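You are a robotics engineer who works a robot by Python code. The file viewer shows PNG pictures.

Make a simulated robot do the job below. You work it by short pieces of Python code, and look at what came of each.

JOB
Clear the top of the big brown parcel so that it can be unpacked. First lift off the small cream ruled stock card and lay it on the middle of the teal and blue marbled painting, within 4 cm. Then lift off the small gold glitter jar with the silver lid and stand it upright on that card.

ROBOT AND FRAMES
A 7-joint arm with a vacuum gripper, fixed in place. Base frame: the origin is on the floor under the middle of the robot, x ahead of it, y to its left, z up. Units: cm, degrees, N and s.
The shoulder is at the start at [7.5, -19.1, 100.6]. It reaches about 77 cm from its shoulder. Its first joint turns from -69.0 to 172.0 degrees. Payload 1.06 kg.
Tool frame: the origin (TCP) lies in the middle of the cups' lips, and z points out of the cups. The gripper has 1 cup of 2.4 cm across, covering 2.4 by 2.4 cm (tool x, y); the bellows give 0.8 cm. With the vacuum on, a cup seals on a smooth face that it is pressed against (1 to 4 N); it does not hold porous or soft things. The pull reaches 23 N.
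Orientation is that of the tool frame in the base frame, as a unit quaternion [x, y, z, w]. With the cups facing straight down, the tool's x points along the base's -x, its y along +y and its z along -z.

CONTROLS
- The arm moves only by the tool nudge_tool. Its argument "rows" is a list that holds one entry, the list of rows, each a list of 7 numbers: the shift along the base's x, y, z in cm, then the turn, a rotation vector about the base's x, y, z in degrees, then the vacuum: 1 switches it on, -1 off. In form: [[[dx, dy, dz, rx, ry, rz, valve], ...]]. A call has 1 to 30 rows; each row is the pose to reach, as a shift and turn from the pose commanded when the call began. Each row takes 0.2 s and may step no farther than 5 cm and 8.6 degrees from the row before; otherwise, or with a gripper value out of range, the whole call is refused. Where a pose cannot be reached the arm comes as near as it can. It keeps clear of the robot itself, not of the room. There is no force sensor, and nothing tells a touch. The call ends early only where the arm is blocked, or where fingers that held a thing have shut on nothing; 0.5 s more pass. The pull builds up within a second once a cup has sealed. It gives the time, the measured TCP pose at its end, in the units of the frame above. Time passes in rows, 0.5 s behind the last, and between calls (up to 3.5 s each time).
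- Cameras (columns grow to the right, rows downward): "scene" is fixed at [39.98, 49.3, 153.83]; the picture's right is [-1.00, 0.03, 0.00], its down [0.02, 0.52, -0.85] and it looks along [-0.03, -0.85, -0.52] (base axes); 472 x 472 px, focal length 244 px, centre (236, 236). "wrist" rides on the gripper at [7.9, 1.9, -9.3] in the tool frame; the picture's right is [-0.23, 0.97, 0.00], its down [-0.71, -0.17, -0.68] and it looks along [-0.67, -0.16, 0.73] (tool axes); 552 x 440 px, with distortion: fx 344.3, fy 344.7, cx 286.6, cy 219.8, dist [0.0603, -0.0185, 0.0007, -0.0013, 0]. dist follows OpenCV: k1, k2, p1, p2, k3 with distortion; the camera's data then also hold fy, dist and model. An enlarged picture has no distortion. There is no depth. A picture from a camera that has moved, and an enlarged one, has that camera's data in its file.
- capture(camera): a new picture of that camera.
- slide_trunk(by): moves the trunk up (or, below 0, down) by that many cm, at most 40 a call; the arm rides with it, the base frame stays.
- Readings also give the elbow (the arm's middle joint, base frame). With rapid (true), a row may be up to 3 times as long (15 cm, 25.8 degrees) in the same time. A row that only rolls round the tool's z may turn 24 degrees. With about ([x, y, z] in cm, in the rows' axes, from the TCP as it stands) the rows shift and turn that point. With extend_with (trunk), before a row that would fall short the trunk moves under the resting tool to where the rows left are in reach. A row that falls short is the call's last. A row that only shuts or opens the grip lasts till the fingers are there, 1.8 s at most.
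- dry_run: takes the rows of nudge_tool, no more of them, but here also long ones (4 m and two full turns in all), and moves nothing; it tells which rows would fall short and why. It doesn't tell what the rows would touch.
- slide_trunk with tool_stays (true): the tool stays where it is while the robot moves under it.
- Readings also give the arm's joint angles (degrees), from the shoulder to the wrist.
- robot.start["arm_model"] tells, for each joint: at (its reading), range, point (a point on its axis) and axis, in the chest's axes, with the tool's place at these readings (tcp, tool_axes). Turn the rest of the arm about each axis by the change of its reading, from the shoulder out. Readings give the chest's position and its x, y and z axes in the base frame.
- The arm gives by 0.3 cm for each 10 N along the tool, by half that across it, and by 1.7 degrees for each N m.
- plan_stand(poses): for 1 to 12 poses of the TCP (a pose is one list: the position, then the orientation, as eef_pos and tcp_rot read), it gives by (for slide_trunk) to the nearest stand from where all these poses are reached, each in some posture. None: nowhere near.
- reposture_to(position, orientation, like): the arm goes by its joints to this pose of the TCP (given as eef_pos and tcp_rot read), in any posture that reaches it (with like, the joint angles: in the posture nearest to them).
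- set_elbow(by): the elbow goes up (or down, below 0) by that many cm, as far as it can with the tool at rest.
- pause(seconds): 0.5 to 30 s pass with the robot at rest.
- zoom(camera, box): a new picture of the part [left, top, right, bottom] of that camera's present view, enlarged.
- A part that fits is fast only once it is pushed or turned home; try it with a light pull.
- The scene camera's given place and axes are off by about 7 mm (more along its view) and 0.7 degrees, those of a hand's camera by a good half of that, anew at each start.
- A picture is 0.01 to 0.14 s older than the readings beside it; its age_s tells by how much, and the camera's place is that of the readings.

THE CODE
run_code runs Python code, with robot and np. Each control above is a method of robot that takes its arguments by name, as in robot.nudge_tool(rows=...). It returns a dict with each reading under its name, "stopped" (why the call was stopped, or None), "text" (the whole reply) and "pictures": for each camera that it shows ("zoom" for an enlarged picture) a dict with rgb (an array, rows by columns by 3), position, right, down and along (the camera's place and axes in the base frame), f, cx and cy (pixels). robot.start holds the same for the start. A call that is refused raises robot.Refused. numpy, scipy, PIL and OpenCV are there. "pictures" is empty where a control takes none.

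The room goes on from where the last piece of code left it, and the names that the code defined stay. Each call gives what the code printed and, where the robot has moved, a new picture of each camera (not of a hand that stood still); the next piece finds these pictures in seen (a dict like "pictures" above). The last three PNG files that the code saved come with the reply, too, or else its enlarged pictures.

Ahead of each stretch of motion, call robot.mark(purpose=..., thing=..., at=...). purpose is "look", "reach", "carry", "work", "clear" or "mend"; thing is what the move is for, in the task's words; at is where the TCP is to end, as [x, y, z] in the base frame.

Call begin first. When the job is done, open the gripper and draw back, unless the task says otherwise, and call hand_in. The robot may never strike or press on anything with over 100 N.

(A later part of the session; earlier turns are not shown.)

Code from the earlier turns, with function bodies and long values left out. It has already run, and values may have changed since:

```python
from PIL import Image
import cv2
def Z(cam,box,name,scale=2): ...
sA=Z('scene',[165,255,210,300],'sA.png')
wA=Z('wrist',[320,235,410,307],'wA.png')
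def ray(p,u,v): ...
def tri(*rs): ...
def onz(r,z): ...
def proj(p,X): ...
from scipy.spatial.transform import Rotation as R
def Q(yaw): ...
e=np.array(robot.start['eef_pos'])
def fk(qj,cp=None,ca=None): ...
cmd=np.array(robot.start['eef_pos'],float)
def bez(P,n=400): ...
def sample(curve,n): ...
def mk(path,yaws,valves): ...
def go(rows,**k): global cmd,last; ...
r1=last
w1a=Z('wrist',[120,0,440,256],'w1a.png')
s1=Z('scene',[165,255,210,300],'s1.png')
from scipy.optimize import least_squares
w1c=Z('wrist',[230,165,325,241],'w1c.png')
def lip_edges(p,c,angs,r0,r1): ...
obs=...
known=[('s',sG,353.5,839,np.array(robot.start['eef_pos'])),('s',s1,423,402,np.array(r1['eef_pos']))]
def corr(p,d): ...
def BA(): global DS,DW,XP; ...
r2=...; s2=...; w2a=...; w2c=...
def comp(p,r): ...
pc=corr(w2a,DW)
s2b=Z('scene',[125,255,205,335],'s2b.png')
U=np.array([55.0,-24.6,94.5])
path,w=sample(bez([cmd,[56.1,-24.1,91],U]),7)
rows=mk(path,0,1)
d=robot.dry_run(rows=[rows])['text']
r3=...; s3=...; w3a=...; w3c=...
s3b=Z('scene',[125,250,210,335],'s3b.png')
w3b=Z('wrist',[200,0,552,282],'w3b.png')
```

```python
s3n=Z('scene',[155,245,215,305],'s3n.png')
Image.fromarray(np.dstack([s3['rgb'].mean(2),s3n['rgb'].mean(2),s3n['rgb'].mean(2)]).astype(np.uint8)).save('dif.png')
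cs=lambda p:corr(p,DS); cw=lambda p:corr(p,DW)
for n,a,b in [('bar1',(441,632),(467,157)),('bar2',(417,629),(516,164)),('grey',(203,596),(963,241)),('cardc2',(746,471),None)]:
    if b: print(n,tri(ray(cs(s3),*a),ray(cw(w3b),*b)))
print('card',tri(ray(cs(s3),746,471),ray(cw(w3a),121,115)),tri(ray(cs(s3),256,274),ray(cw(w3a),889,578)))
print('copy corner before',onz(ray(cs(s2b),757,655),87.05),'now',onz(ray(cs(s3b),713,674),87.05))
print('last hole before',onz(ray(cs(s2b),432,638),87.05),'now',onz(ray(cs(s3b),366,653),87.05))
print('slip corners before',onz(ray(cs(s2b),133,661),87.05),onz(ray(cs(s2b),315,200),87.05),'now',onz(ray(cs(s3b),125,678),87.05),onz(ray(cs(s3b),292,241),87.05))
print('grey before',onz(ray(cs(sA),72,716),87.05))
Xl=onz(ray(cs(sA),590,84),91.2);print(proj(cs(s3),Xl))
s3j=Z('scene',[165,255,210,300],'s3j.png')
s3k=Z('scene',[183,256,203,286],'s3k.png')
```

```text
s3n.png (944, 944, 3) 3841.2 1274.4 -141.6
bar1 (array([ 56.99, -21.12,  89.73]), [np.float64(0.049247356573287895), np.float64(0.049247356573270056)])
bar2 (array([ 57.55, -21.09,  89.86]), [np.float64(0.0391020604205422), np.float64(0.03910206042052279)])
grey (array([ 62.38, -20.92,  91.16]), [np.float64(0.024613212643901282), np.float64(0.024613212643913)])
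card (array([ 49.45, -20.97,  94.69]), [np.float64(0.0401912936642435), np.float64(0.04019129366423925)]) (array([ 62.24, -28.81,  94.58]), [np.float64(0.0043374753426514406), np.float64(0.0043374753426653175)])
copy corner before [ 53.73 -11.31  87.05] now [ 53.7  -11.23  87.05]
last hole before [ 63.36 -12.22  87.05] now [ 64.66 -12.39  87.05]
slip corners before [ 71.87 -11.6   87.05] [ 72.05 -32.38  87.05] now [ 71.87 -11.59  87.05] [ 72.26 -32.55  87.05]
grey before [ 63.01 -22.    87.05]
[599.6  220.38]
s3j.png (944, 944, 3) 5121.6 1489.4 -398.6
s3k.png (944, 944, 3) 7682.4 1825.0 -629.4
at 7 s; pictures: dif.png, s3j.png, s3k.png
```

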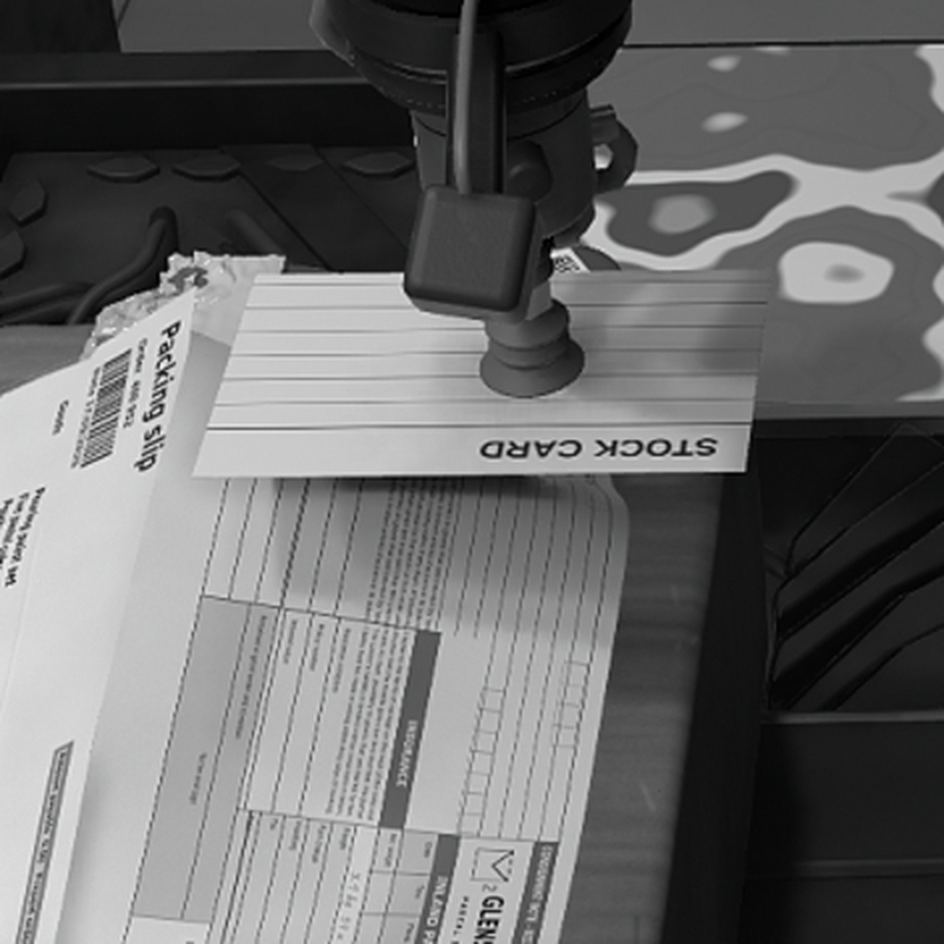

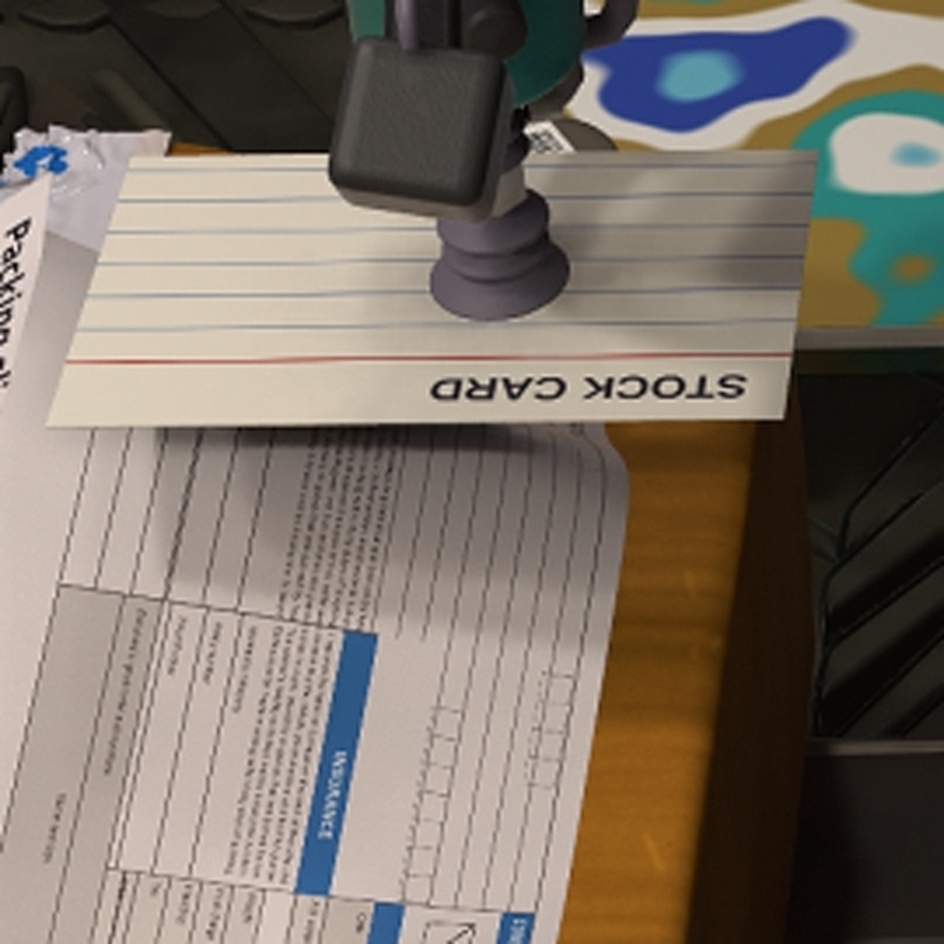

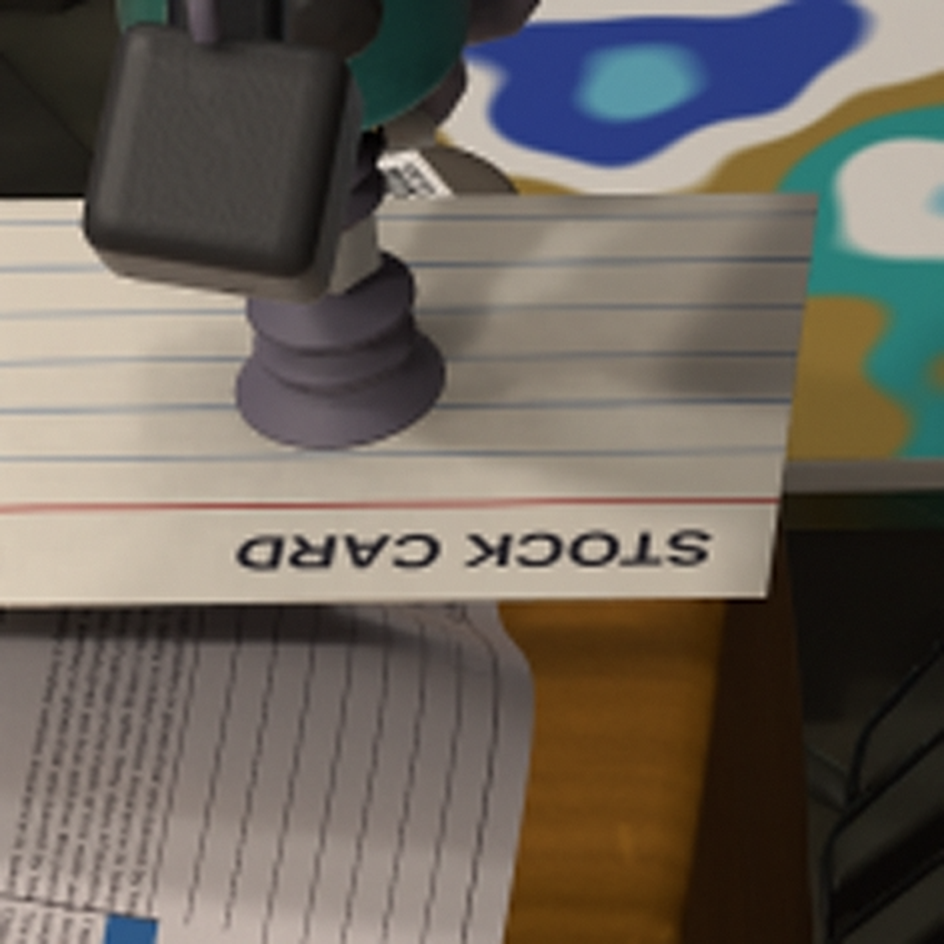

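```python
r4=robot.pause(seconds=1.0);print(r4['text'])
s4b=Z('scene',[125,250,210,335],'s4b.png')
s4j=Z('scene',[165,255,210,300],'s4j.png')
w4a=Z('wrist',[20,20,540,436],'w4a.png')
```

```text
t: 8.0
eef_pos: [54.79, -24.72, 94.36]
tcp_rot: [0.576, 0.818, -0.003, 0.001]
joint angles: [-20.0, 143.4, 43.7, 66.2, -54.9, 83.9, -94.2]
elbow: [28.93, -35.39, 114.12]
trunk travel left (down, up): [-29.9, 19.4]
chest position: [5.8, 0.0, 101.58]
chest axes: [[0.8385, 0.0, -0.5449], [0.0, 1.0, 0.0], [0.5449, 0.0, 0.8385]]
s4b.png (944, 944, 3) 2711.4 1232.8 -155.4
s4j.png (944, 944, 3) 5121.6 1489.4 -398.6
w4a.png (886, 1104, 3) 748.0 563.8 426.4
at 8 s; pictures: scene, wrist, s4b.png, s4j.png, w4a.png
```

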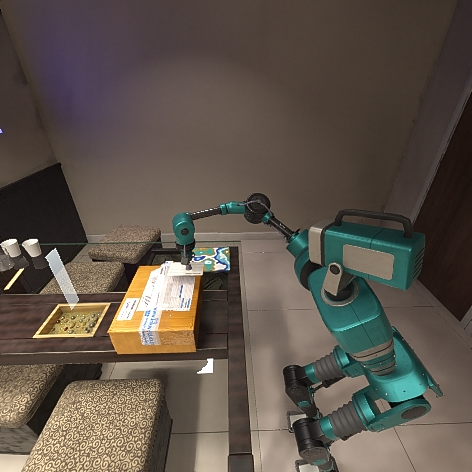

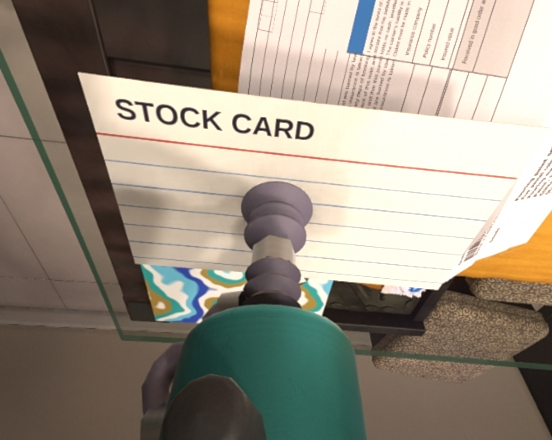

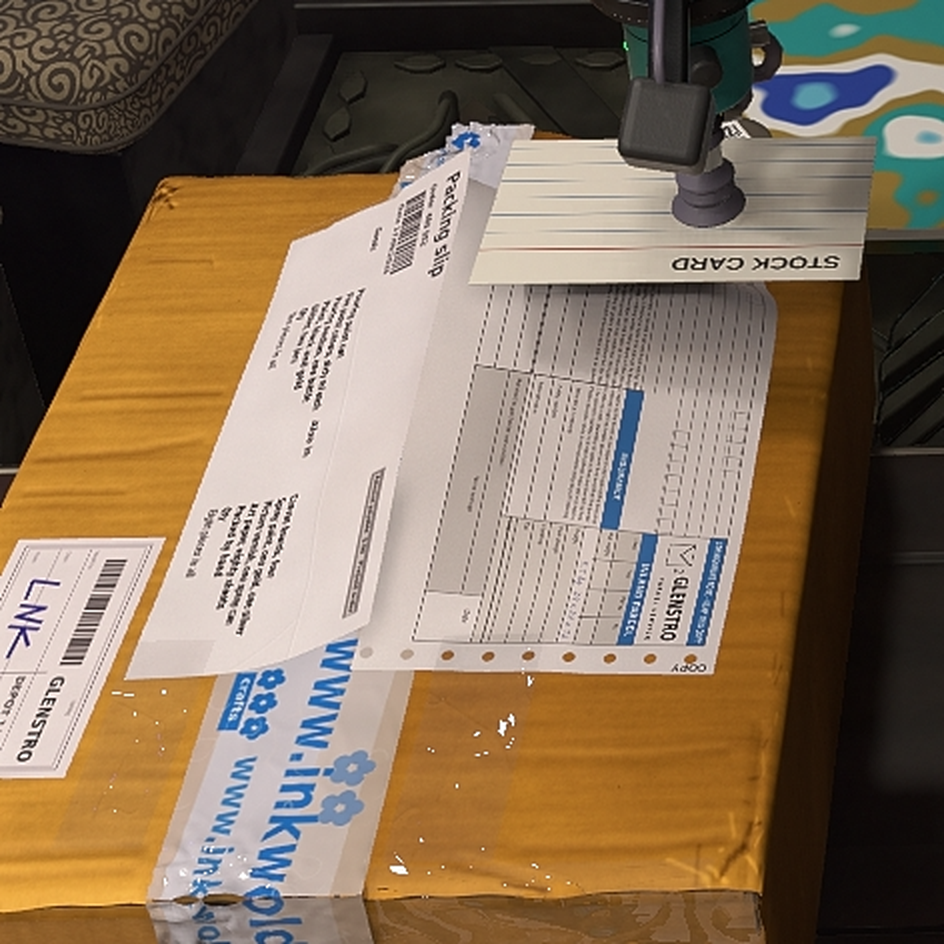

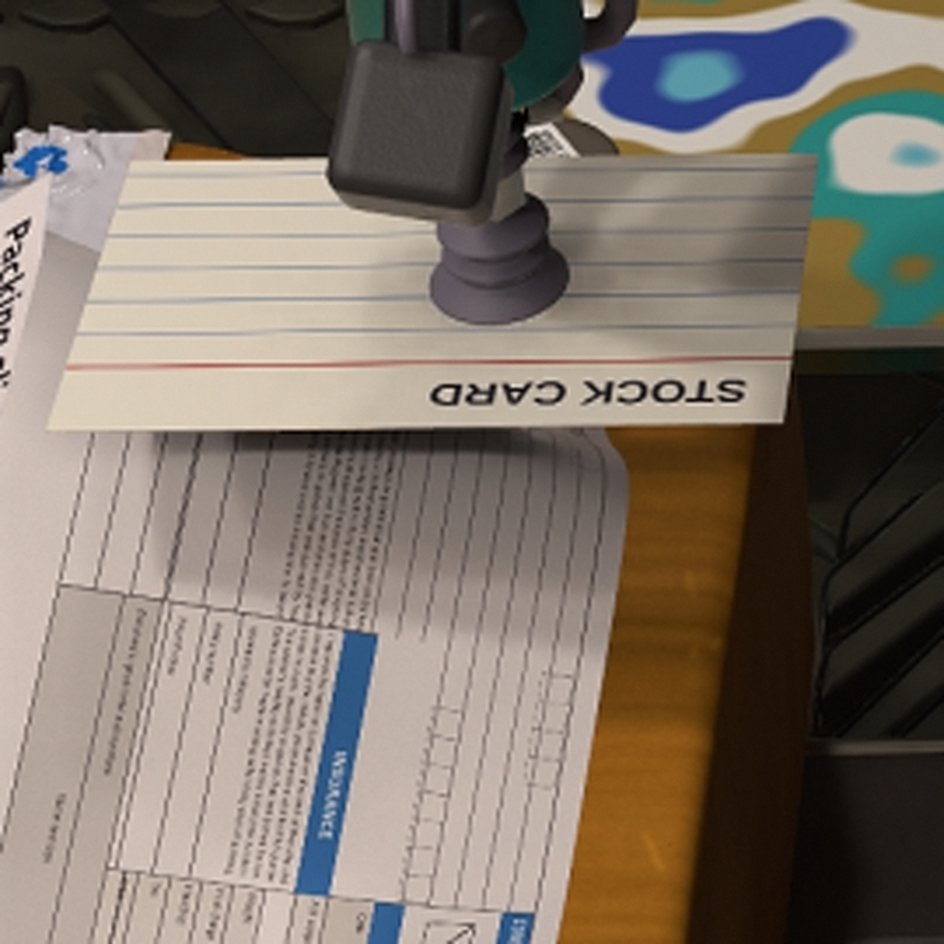

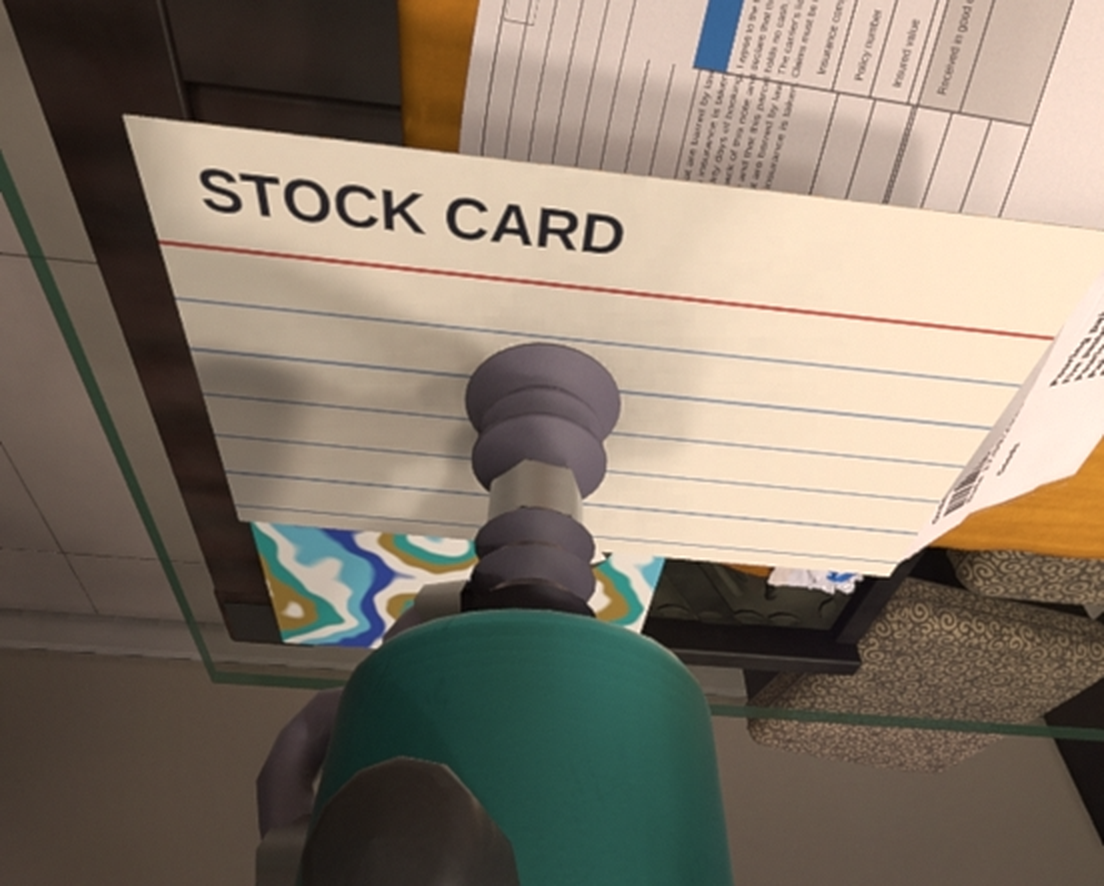

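```python
def shift(a,b,box):
    l,t,r_,bt=box
    A=a['rgb'][t:bt,l:r_].mean(2).astype(np.float32);B=b['rgb'][t:bt,l:r_].mean(2).astype(np.float32)
    M=np.eye(2,3,dtype=np.float32)
    try: _,M=cv2.findTransformECC(A,B,M,cv2.MOTION_TRANSLATION)
    except Exception as ex: return None
    return M[:,2]
for n,b in [('card text',(420,365,760,412)),('paper bar',(290,600,420,700)),('paper grey',(40,560,200,660)),('paper near card',(60,445,280,540)),('paper crest',(560,440,640,520)),('slip',(0,200,50,380)),('jar',(525,118,620,150))]:
    print(n,shift(s3j,s4j,b))
Image.fromarray(np.dstack([s3j['rgb'].mean(2),s4j['rgb'].mean(2),s4j['rgb'].mean(2)]).astype(np.uint8)).save('dif.png')
```

```text
card text [-0.24  4.46]
paper bar [-0.01  0.06]
paper grey [-0.    0.02]
paper near card [-0.15  1.01]
paper crest [ 0.1  -0.03]
slip [-0.05 -0.19]
jar [0.77 0.97]
at 8 s; pictures: dif.png
```

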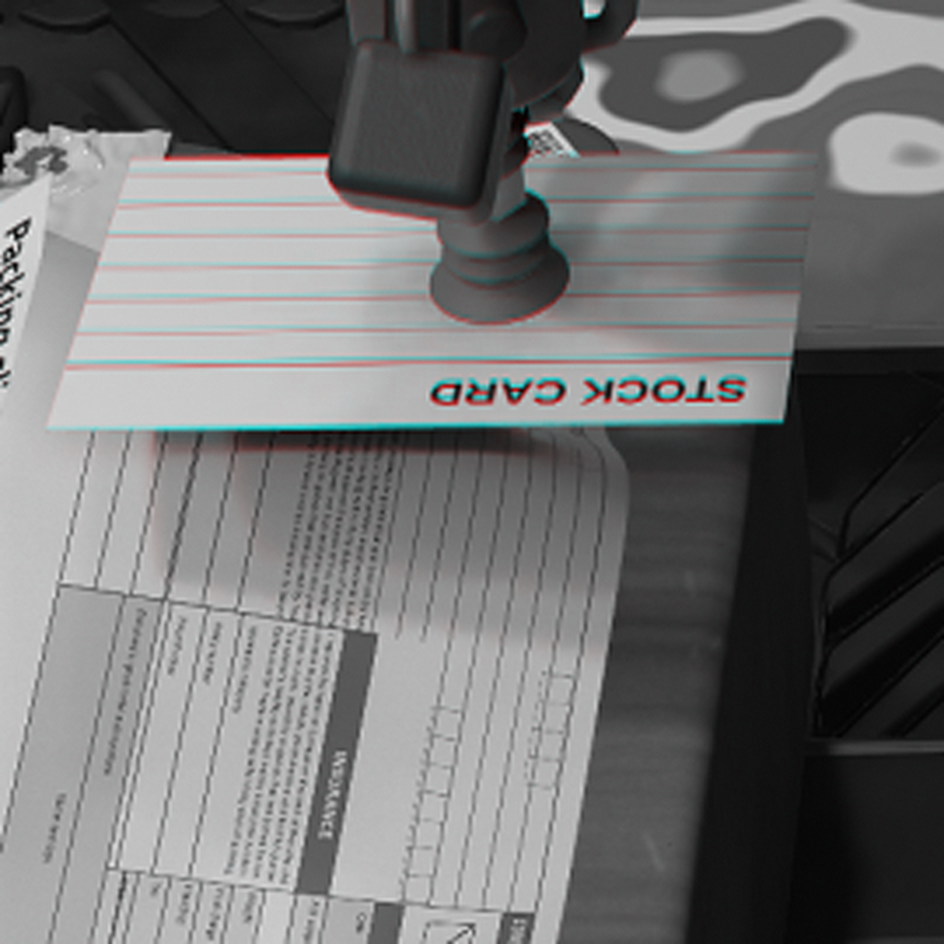

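```python
PL=np.array([50.9,-56.0,75.25])
curve=bez([cmd,[48,-26,97],[47,-42,98.5],[47.5,-54,92],[50.9,-56,81],PL])
path,w=sample(curve,17)
path=np.vstack([path[:-1],(path[-2]+3*PL)/4,PL])
print(path)
rows=mk(path,0,1)
d=robot.dry_run(rows=[rows])['text'];print(d)
if 'every row' in d:
    robot.mark(purpose='carry',thing='small cream ruled stock card',at=list(PL))
    r5=go(rows)
    w5c=Z('wrist',[230,165,325,241],'w5c.png')
    w5a=Z('wrist',[20,20,540,436],'w5a.png')
    s5=Z('scene',[176,236,236,296],'s5.png')
    s5j=Z('scene',[165,255,210,300],'s5j.png')
    def top(p): 
        v=p['rgb'][60:330,530:550].mean((1,2)); i=np.argmin(np.gradient(v)*(np.r_[[v[k:k+40].mean() for k in range(len(v))]]<150)); return i+60
    print('lip row free/pick/held/now',top(w1c),top(w2c),top(w3c),top(w5c))
```

```text
[[ 54.59 -24.71  94.65]
 [ 53.49 -25.23  95.06]
 [ 52.08 -26.55  95.58]
 [ 50.76 -28.76  95.99]
 [ 49.7  -31.69  96.14]
 [ 48.93 -35.1   95.91]
 [ 48.46 -38.79  95.21]
 [ 48.26 -42.53  93.98]
 [ 48.33 -46.12  92.2 ]
 [ 48.62 -49.3   89.89]
 [ 49.09 -51.9   87.18]
 [ 49.63 -53.79  84.28]
 [ 50.15 -55.    81.46]
 [ 50.56 -55.65  78.96]
 [ 50.81 -55.93  76.98]
 [ 50.89 -55.99  75.7 ]
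 [ 50.9  -56.    75.36]
 [ 50.9  -56.    75.25]]
every row is in reach
t: 11.7
eef_pos: [50.9, -56.01, 75.46]
tcp_rot: [0.576, 0.818, -0.002, 0.002]
joint angles: [-53.4, 125.9, 39.3, 24.7, -44.5, 73.8, -146.9]
elbow: [26.52, -42.59, 99.22]
joints allow a turn about the tool's z of: [320.0, -20.0]
trunk travel left (down, up): [-29.9, 19.4]
chest position: [5.76, 0.02, 101.63]
chest axes: [[0.839, -0.0001, -0.5442], [0.0, 1.0, -0.0002], [0.5442, 0.0002, 0.839]] None
cmd [ 50.9  -56.    75.25]
w5c.png (886, 1104, 3) 4006.0 657.0 637.6
w5a.png (886, 1104, 3) 748.0 563.8 426.4
s5.png (944, 944, 3) 3841.2 944.0 0.0
s5j.png (944, 944, 3) 5121.6 1489.4 -398.6
lip row free/pick/held/now 106 214 197 162
at 12 s; pictures: scene, wrist, w5a.png, s5.png, s5j.png
```

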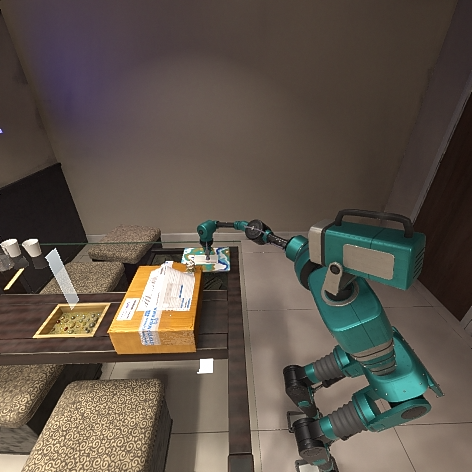

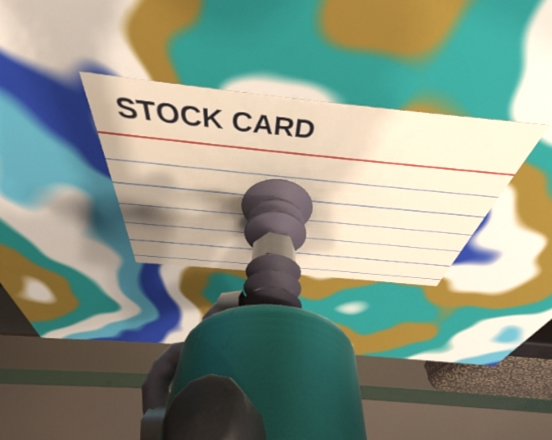

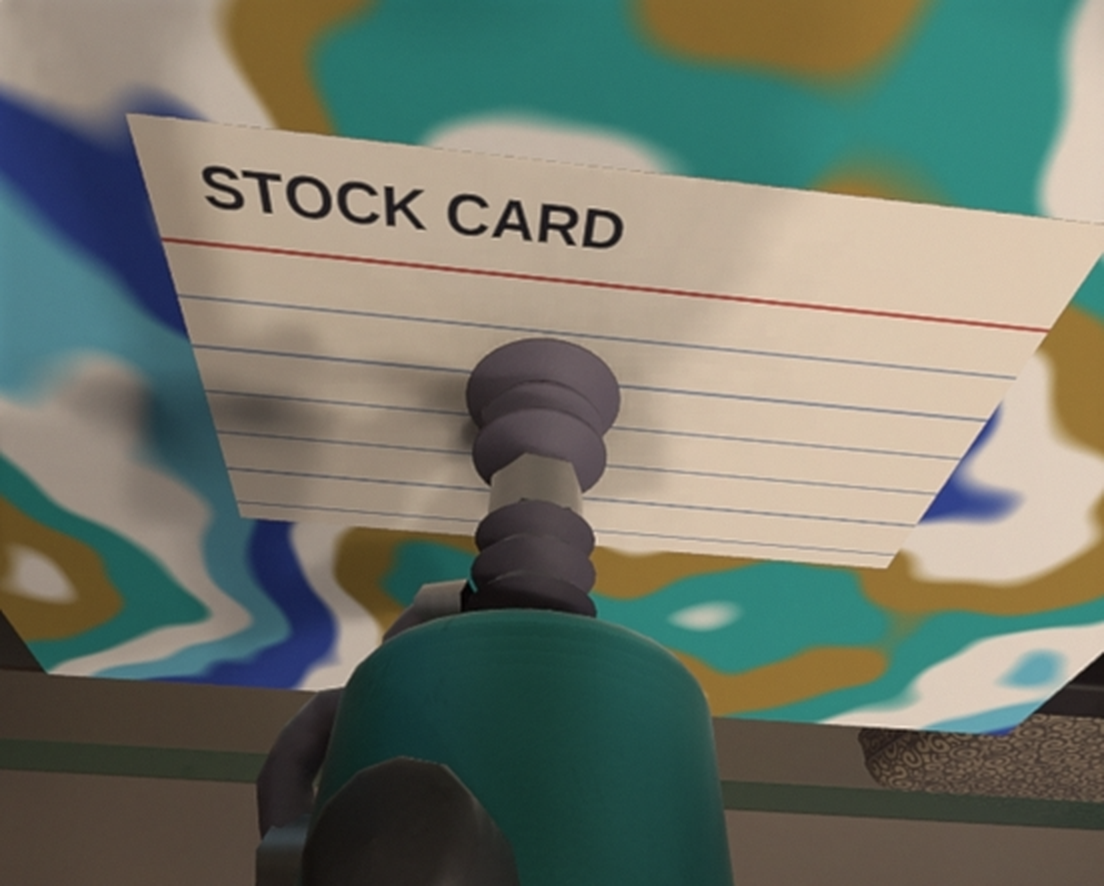

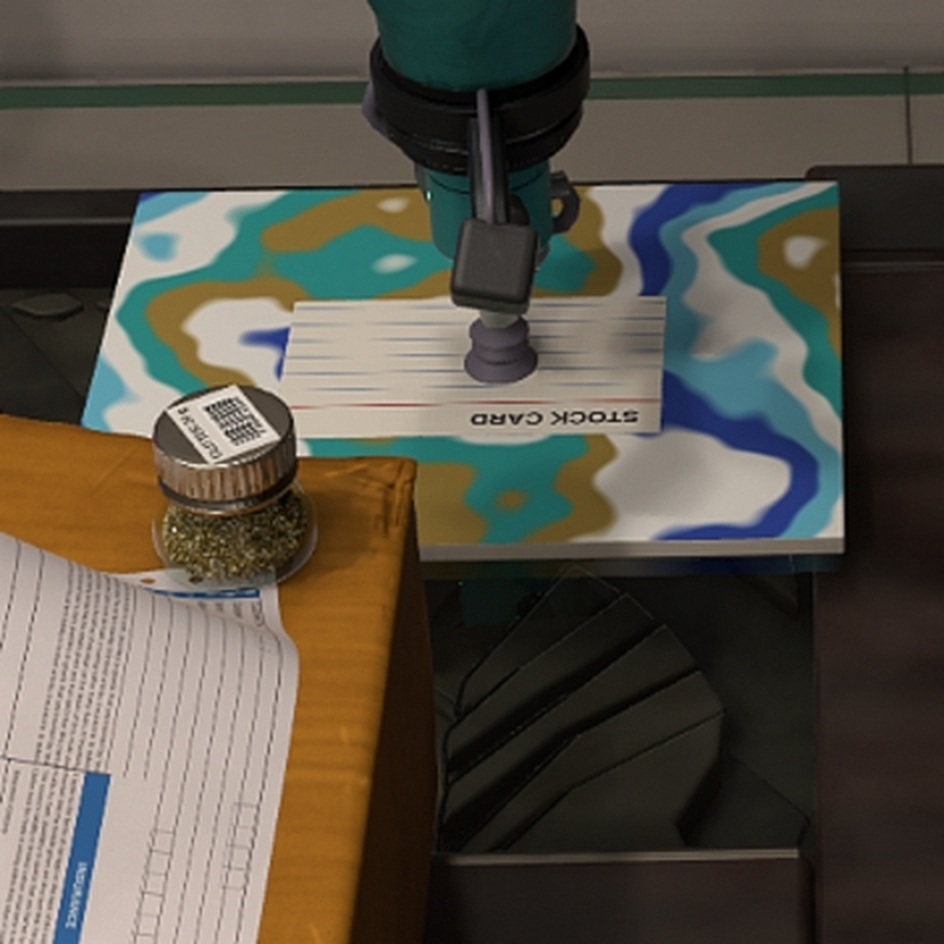

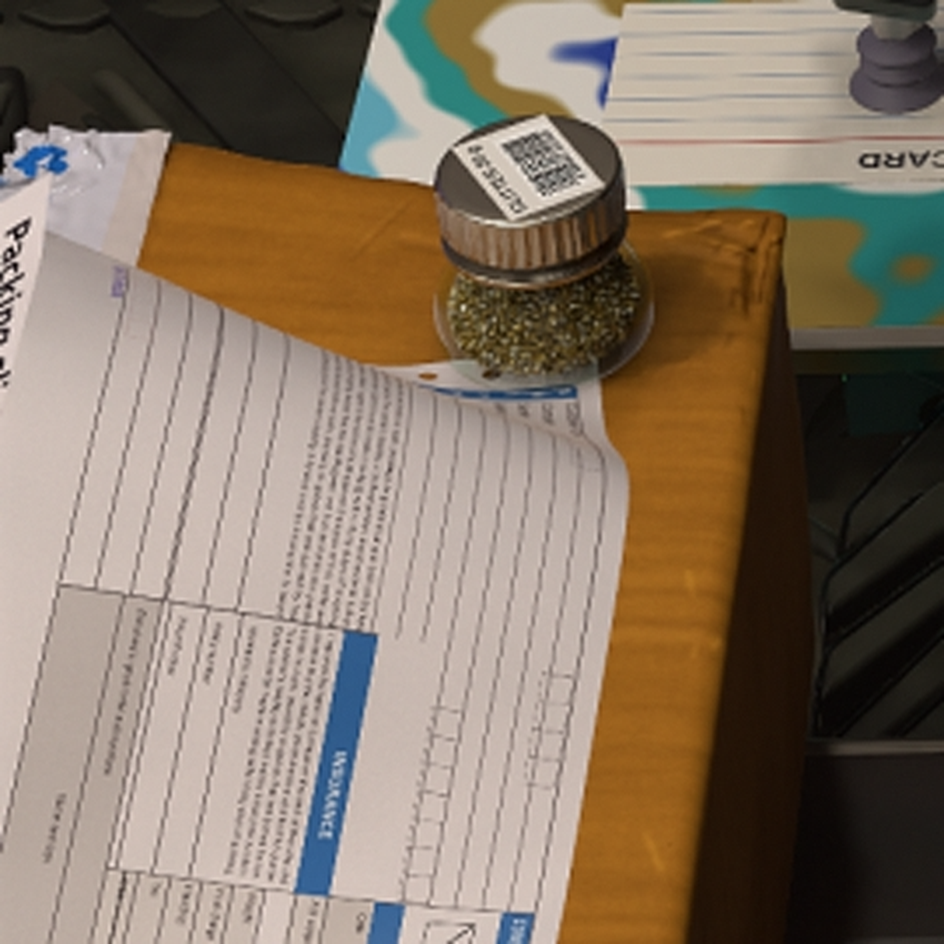

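```python
known+= [('s',s2,476,616,np.array(r2['eef_pos'])+[0,0,0.47]),('s',s5,501,361,np.array(r5['eef_pos'])+[0,0,0.245]),('s',s3k,340,381,np.array(r3['eef_pos'])+[0,0,0.40])]
obs['p1'].append(('w',w5a,48,673));obs['p4'].append(('w',w5a,1008,735))
obs['k1']=[('s',s5,665,296),('w',w5a,241,517)]
obs['k2']=[('s',s5,660,431),('w',w5a,127,114)]
obs['k3']=[('s',s5,294,302),('w',w5a,885,568)]
BA()
for z in (91.2,91.4,91.6): print(z,onz(ray(cs(s5j),529,168),z),onz(ray(cs(s5j),434,178),z),onz(ray(cs(s5j),623,160),z))
print('card centre',(XP['k2']+XP['k3'])/2,'painting centre',(XP['p2']+XP['p4'])/2)
```

```text
cost 20.70850866327332 [ 0.3  -0.03  1.93  0.29 -0.01 -0.22] [ 0.27  0.27  0.38  0.25 -0.41 -0.76] 2.5861108980406016
c1 [ 50.6  -28.08  87.04] [0.05 0.08 0.08]
c2 [ 50.61 -20.51  87.05] [0.05 0.08 0.08]
rn [ 50.61 -22.2   87.05] [0.05 0.08 0.08]
rf [ 61.86 -22.21  87.01] [0.06 0.09 0.1 ]
b5 [ 62.45 -24.02  87.  ] [0.06 0.09 0.1 ]
b1 [ 60.86 -27.65  87.01] [0.06 0.09 0.09]
p1 [ 39.56 -66.59  75.53] [0.07 0.1  0.1 ]
p2 [ 39.56 -46.73  75.51] [0.06 0.08 0.09]
p2b [ 39.54 -46.75  74.89] [0.06 0.08 0.1 ]
p4 [ 64.4  -66.66  75.46] [0.12 0.18 0.14]
blob [ 55.91 -56.63  75.55] [0.09 0.14 0.14]
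blob2 [ 50.31 -53.22  75.56] [0.08 0.13 0.14]
labG [ 55.08 -32.12  91.18] [0.06 0.08 0.09]
lab2 [ 53.39 -33.08  91.16] [0.04 0.08 0.08]
hole [ 62.69 -33.5   87.04] [0.07 0.09 0.1 ]
k1 [ 45.51 -59.58  75.74] [0.08 0.21 0.17]
k2 [ 45.44 -52.24  75.61] [0.07 0.09 0.14]
k3 [ 58.26 -60.13  75.3 ] [0.12 0.23 0.19]
91.2 [ 55.66 -32.6   91.2 ] [ 57.47 -32.33  91.2 ] [ 53.85 -32.81  91.2 ]
91.4 [ 55.61 -32.34  91.4 ] [ 57.41 -32.08  91.4 ] [ 53.81 -32.55  91.4 ]
91.6 [ 55.55 -32.08  91.6 ] [ 57.35 -31.82  91.6 ] [ 53.76 -32.29  91.6 ]
card centre [ 51.85 -56.18  75.45] painting centre [ 51.98 -56.7   75.48]
at 12 s; pictures: none, as the robot has not moved
```

```python
UP=np.array([50.6,-55.6,79.0])
path=np.array([PL,PL,PL,PL+[0,0,0.4],PL+[-0.05,0.05,1.6],UP])
rowsA=mk(path,0,-1)
HJ=np.array([55.65,-32.5,95.0])
pathB,w=sample(bez([UP,[49.5,-54.5,86],[49,-48,97],[54.5,-35,98.5],HJ]),13)
print(pathB)
d=robot.dry_run(rows=[rowsA+mk(pathB,0,-1)])['text'];print(d)
if 'every row' in d:
    robot.mark(purpose='clear',thing='small cream ruled stock card',at=list(UP))
    r6=go(rowsA)
    s6=Z('scene',[176,236,236,296],'s6.png')
    w6=Z('wrist',[20,0,540,416],'w6.png')
    sh=shift(s5,s6,(560,400,680,445));print('card shift',sh)
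    if sh is not None and np.linalg.norm(sh)<6:
        robot.mark(purpose='reach',thing='small gold glitter jar with the silver lid',at=[55.65,-32.5,91.0])
        r7=go(mk(pathB,0,-1))
        w7=Z('wrist',[195,75,365,211],'w7.png')
        s7=Z('scene',[176,236,236,296],'s7.png')
```

```text
[[ 50.52 -55.5   79.54]
 [ 50.32 -55.14  81.04]
 [ 50.11 -54.34  83.25]
 [ 50.   -52.98  85.92]
 [ 50.1  -51.    88.74]
 [ 50.47 -48.44  91.41]
 [ 51.12 -45.44  93.66]
 [ 52.02 -42.23  95.3 ]
 [ 53.05 -39.08  96.24]
 [ 54.08 -36.28  96.48]
 [ 54.95 -34.12  96.1 ]
 [ 55.49 -32.86  95.39]
 [ 55.65 -32.5   95.  ]]
every row is in reach
t: 13.8
eef_pos: [50.31, -55.63, 79.01]
tcp_rot: [0.576, 0.817, -0.003, 0.002]
joint angles: [-44.0, 123.1, 36.9, 31.9, -49.6, 75.4, -143.4]
elbow: [25.22, -43.5, 102.36]
joints allow a turn about the tool's z of: [320.0, -30.0]
trunk travel left (down, up): [-29.9, 19.4]
chest position: [5.8, -0.01, 101.62]
chest axes: [[0.8387, 0.0001, -0.5446], [0.0, 1.0, 0.0001], [0.5446, 0.0, 0.8387]] None
cmd [ 50.6 -55.6  79. ]
s6.png (944, 944, 3) 3841.2 944.0 0.0
w6.png (886, 1104, 3) 748.0 563.6 467.6
card shift [ 2.32 -0.58]
t: 16.9
eef_pos: [55.52, -32.44, 95.24]
tcp_rot: [0.576, 0.818, -0.003, 0.002]
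joint angles: [-20.8, 138.3, 42.6, 57.3, -57.0, 87.8, -106.0]
elbow: [28.17, -37.78, 112.76]
joints allow a turn about the tool's z of: [280.0, -60.0]
trunk travel left (down, up): [-29.9, 19.4]
chest position: [5.83, -0.01, 101.66]
chest axes: [[0.8388, 0.0, -0.5444], [0.0, 1.0, 0.0], [0.5444, 0.0, 0.8388]] None
cmd [ 55.65 -32.5   95.  ]
w7.png (886, 1104, 3) 2244.0 593.8 938.4
s7.png (944, 944, 3) 3841.2 944.0 0.0
at 17 s; pictures: scene, wrist, w6.png, w7.png, s7.png
```

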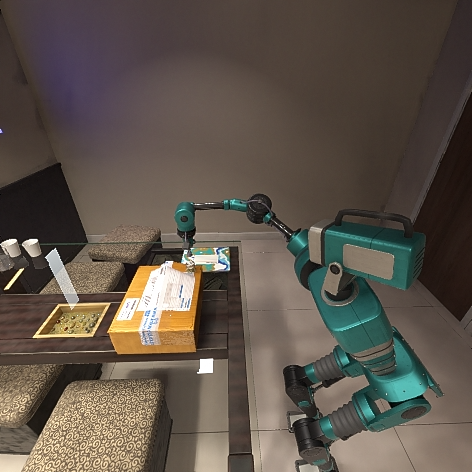

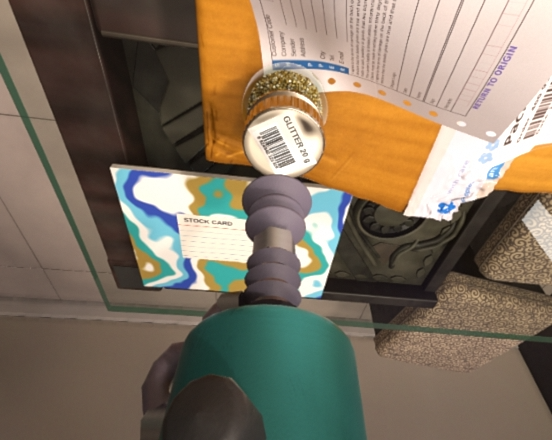

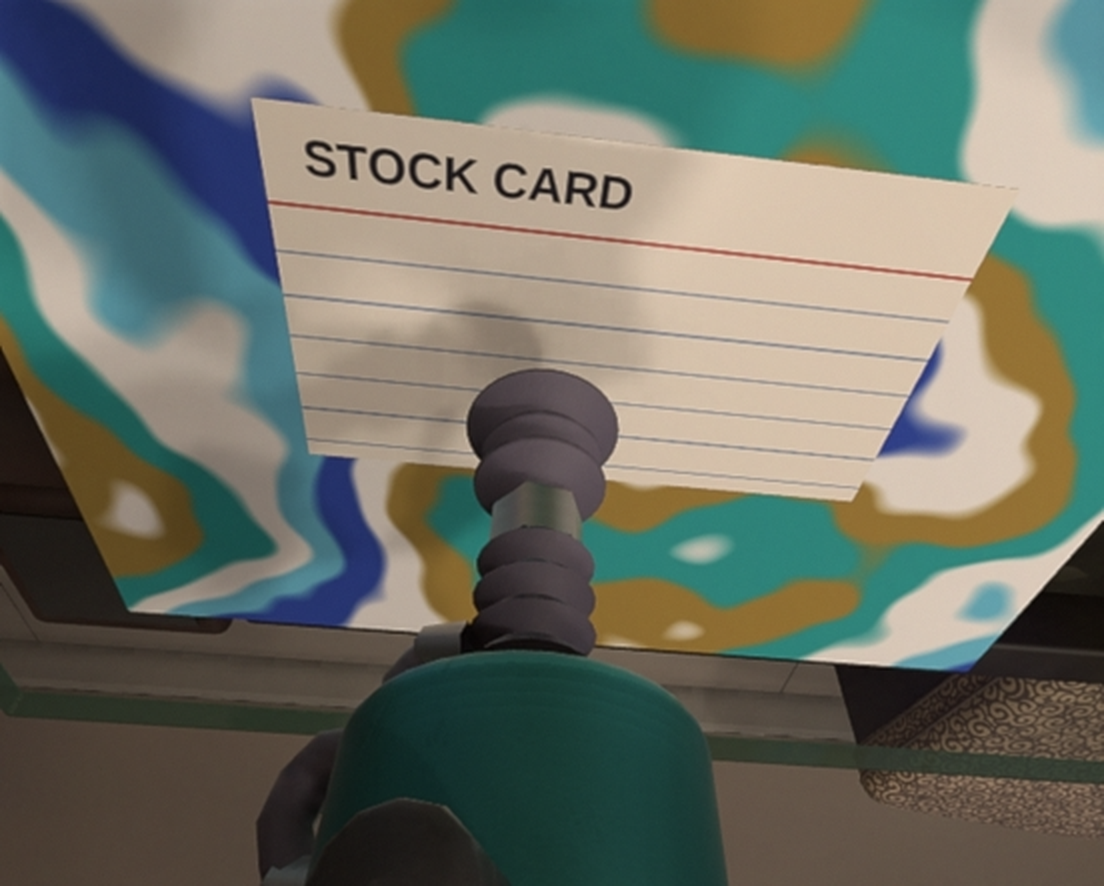

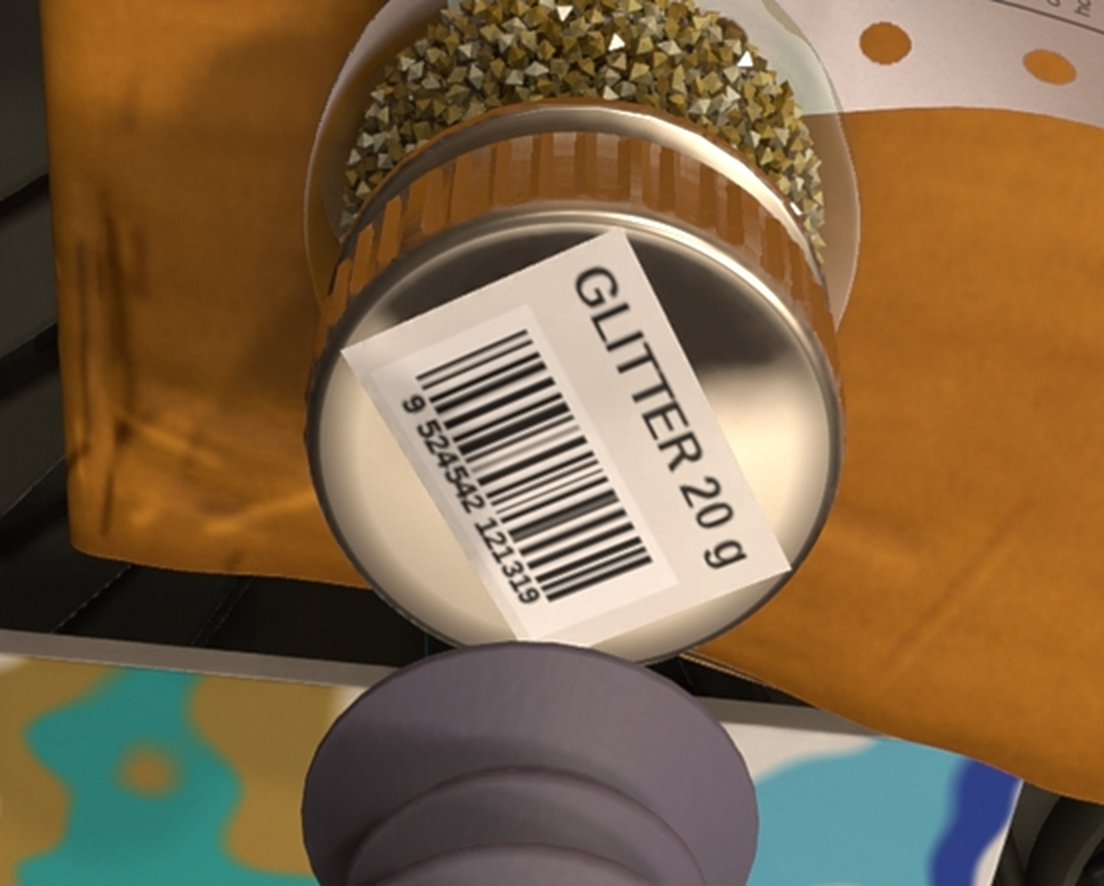

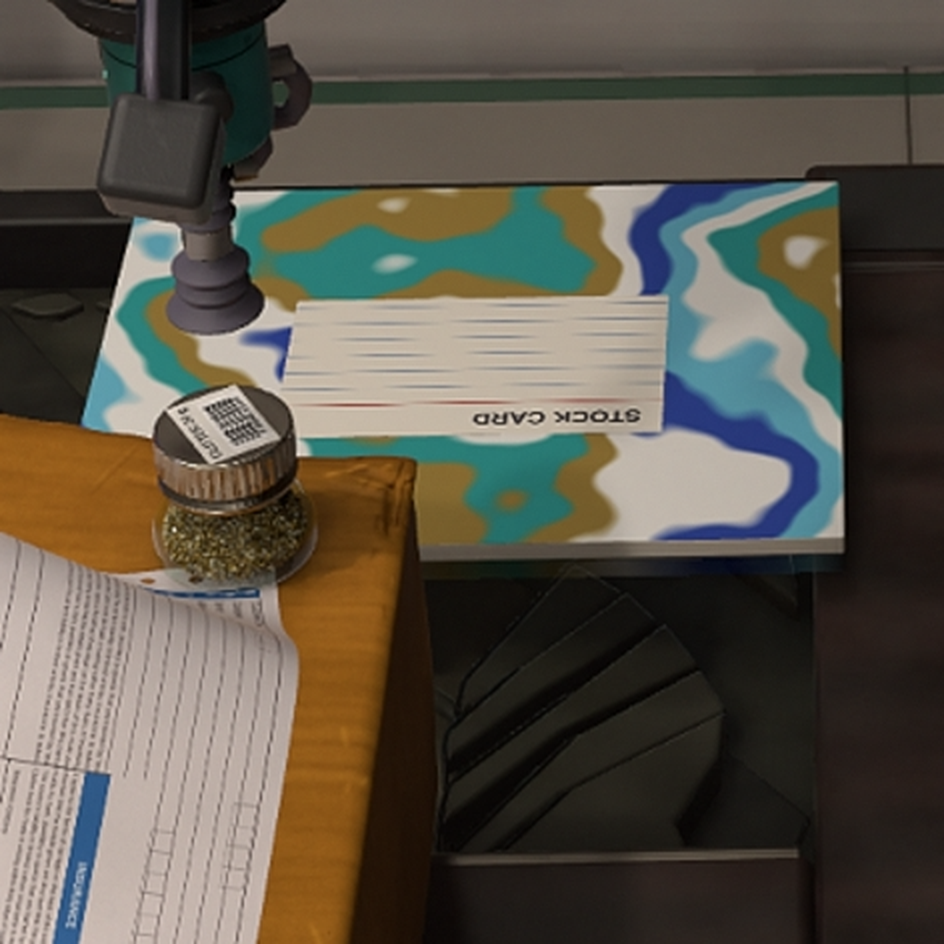

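```python
s7j=Z('scene',[178,256,202,280],'s7j.png')
w7b=Z('wrist',[95,150,365,310],'w7b.png')
w7d=Z('wrist',[200,20,400,180],'w7d.png')
for n,a,b in [('G',(512,221),(622,228)),('2',(603,185),(341,351)),('g',(452,149),(791,569))]:
    print(n,tri(ray(cs(s5j),*a),ray(cw(w7),*b)))
rim=[(306,430),(320,510),(370,588),(440,640),(680,654),(760,612),(820,540),(843,450)]
for z in (91.0,91.2,91.4):
    Pp=np.array([onz(ray(cw(w7),*uv),z)[:2] for uv in rim])
    s=least_squares(lambda x:np.linalg.norm(Pp-x[:2],axis=1)-x[2],[55.6,-32.5,1.8]);print(z,s.x,(onz(ray(cw(w7),341,351),z)+onz(ray(cw(w7),791,569),z))/2)
print(proj(cs(s7),r7['eef_pos']))
```

```text
s7j.png (944, 944, 3) 7812.6 1944.0 -552.0
w7b.png (886, 1104, 3) 1426.8 779.6 401.2
w7d.png (886, 1104, 3) 1910.6 477.6 1097.2
G (array([ 55.74, -31.03,  91.15]), [np.float64(0.04654517942389916), np.float64(0.046545179423882796)])
2 (array([ 54.07, -31.98,  91.27]), [np.float64(0.07308196227671382), np.float64(0.07308196227671605)])
g (array([ 57.23, -33.43,  91.07]), [np.float64(0.05290315467802778), np.float64(0.052903154678018774)])
91.0 [ 55.59 -32.77   1.81] [ 55.59 -32.83  91.  ]
91.2 [ 55.58 -32.65   1.79] [ 55.58 -32.71  91.2 ]
91.4 [ 55.57 -32.53   1.76] [ 55.57 -32.59  91.4 ]
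[213.13 302.56]
at 17 s; pictures: s7j.png, w7b.png, w7d.png
```

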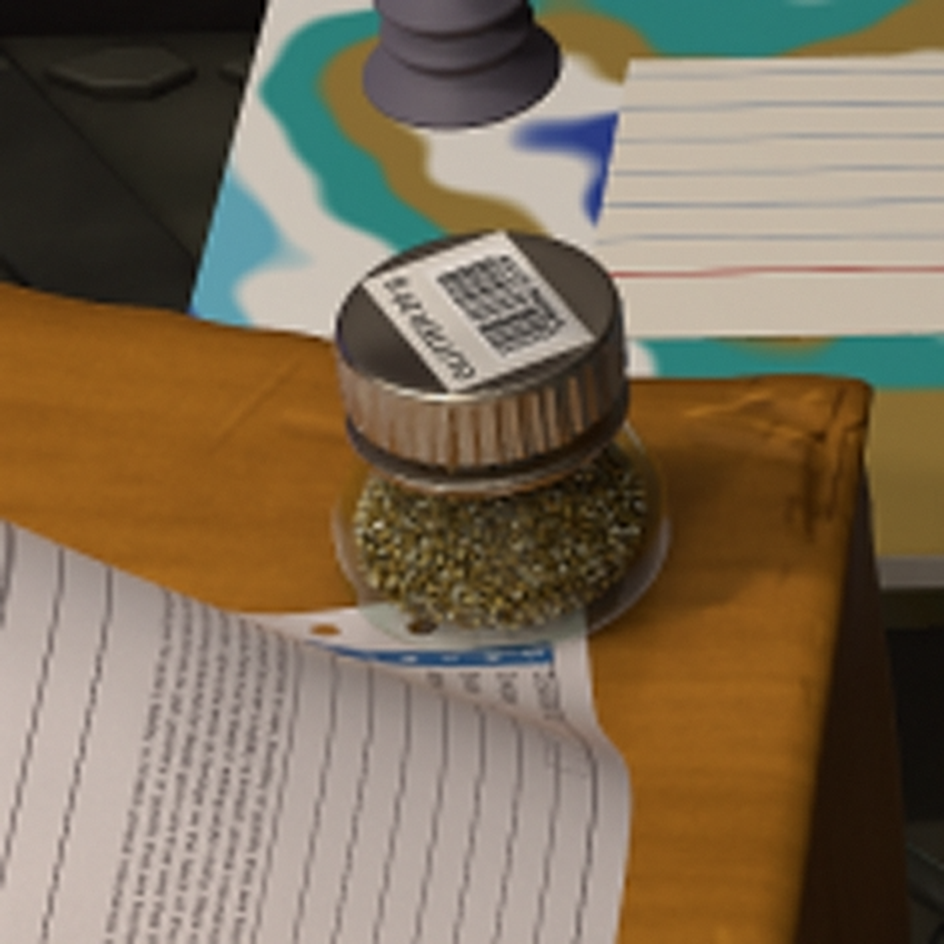

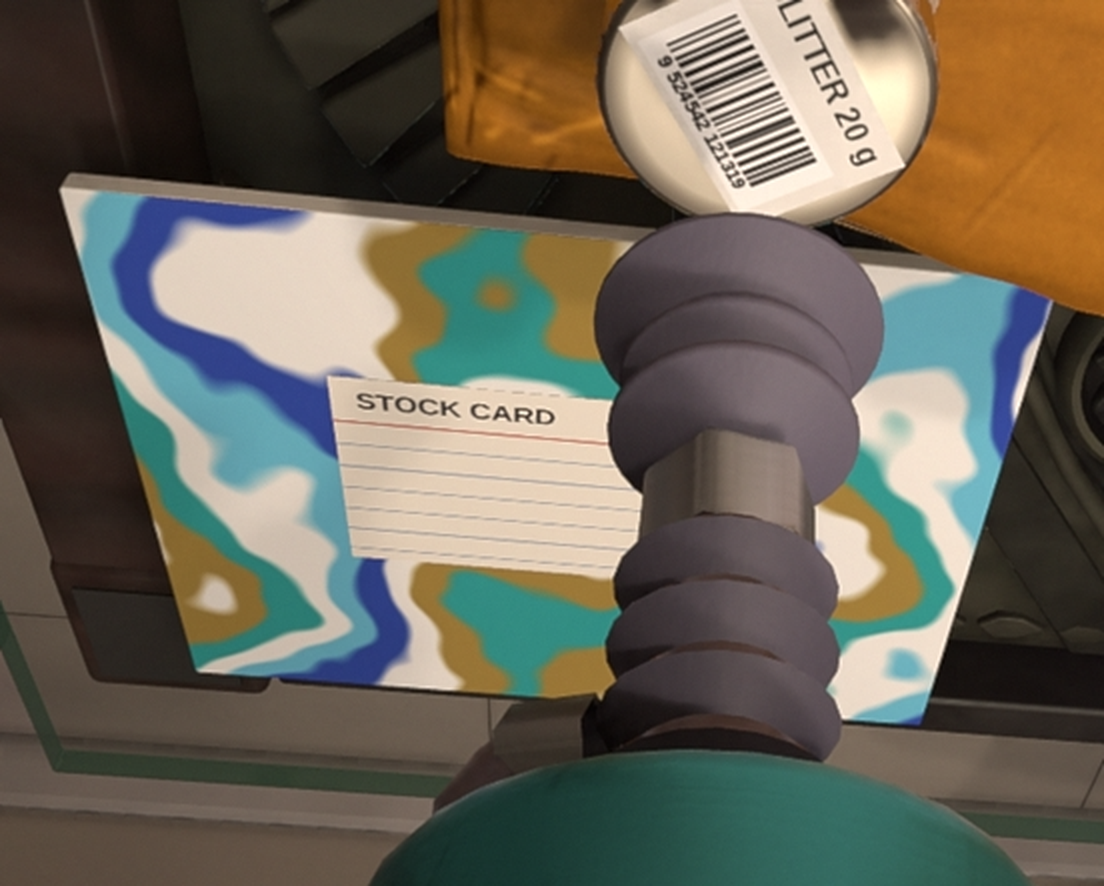

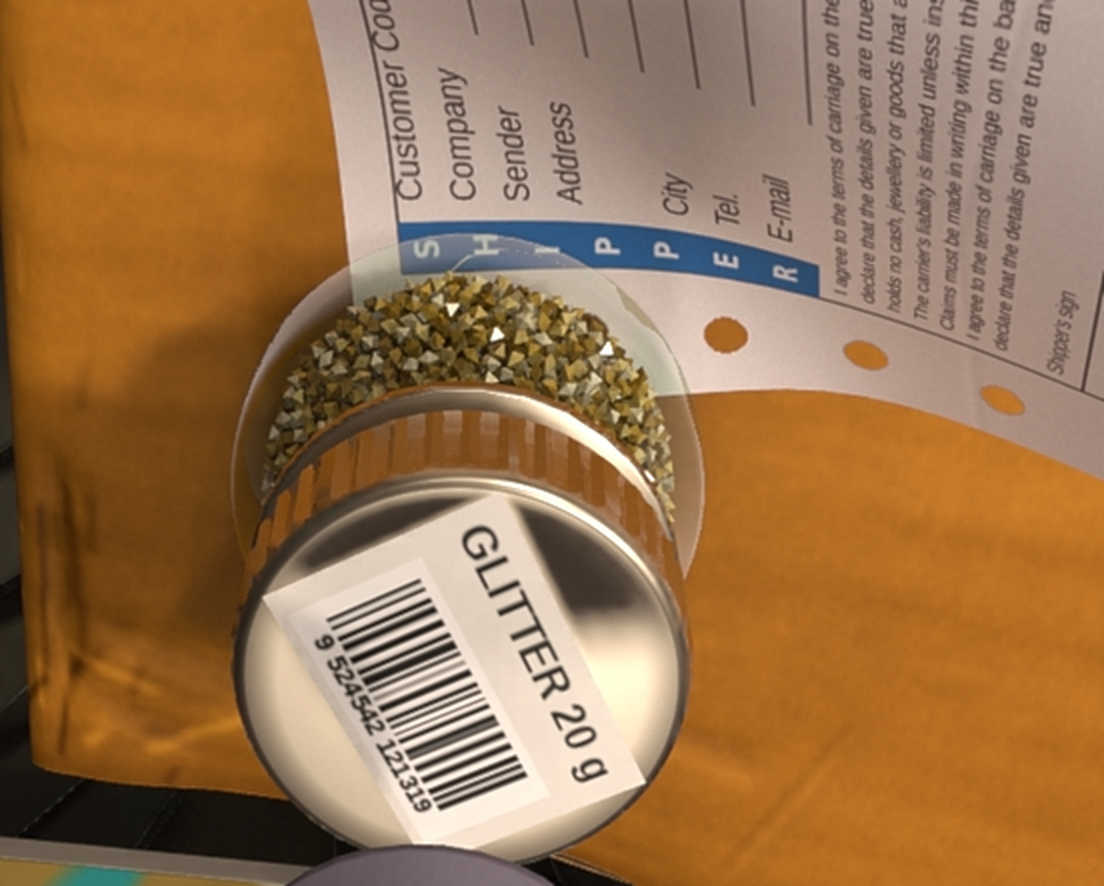

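```python
GJ=np.array([55.63,-32.62,90.7])
path,w=sample(bez([cmd,[55.63,-32.62,93],GJ]),6)
path=np.vstack([path,GJ,GJ,GJ])
rows=mk(path,0,[-1]*5+[1]*4)
d=robot.dry_run(rows=[rows])['text'];print(d)
if 'every row' in d:
    robot.mark(purpose='reach',thing='small gold glitter jar with the silver lid',at=list(GJ))
    r8=go(rows)
    w8c=Z('wrist',[230,165,325,241],'w8c.png')
    w8=Z('wrist',[170,90,390,266],'w8.png')
    s8j=Z('scene',[165,255,210,300],'s8j.png')
    print(top(w8c))
```

```text
every row is in reach
t: 18.8
eef_pos: [55.57, -32.57, 90.85]
tcp_rot: [0.576, 0.818, -0.003, 0.002]
joint angles: [-24.0, 136.7, 41.5, 60.6, -57.8, 82.1, -104.8]
elbow: [28.27, -38.31, 111.3]
joints allow a turn about the tool's z of: [280.0, -70.0]
trunk travel left (down, up): [-29.9, 19.4]
chest position: [5.82, -0.0, 101.66]
chest axes: [[0.8389, -0.0001, -0.5443], [0.0, 1.0, -0.0001], [0.5443, 0.0001, 0.8389]] None
cmd [ 55.63 -32.62  90.7 ]
w8c.png (886, 1104, 3) 4006.0 657.0 637.6
w8.png (886, 1104, 3) 1739.6 583.8 651.4
s8j.png (944, 944, 3) 5121.6 1489.4 -398.6
214
at 19 s; pictures: scene, wrist, w8c.png, w8.png, s8j.png
```

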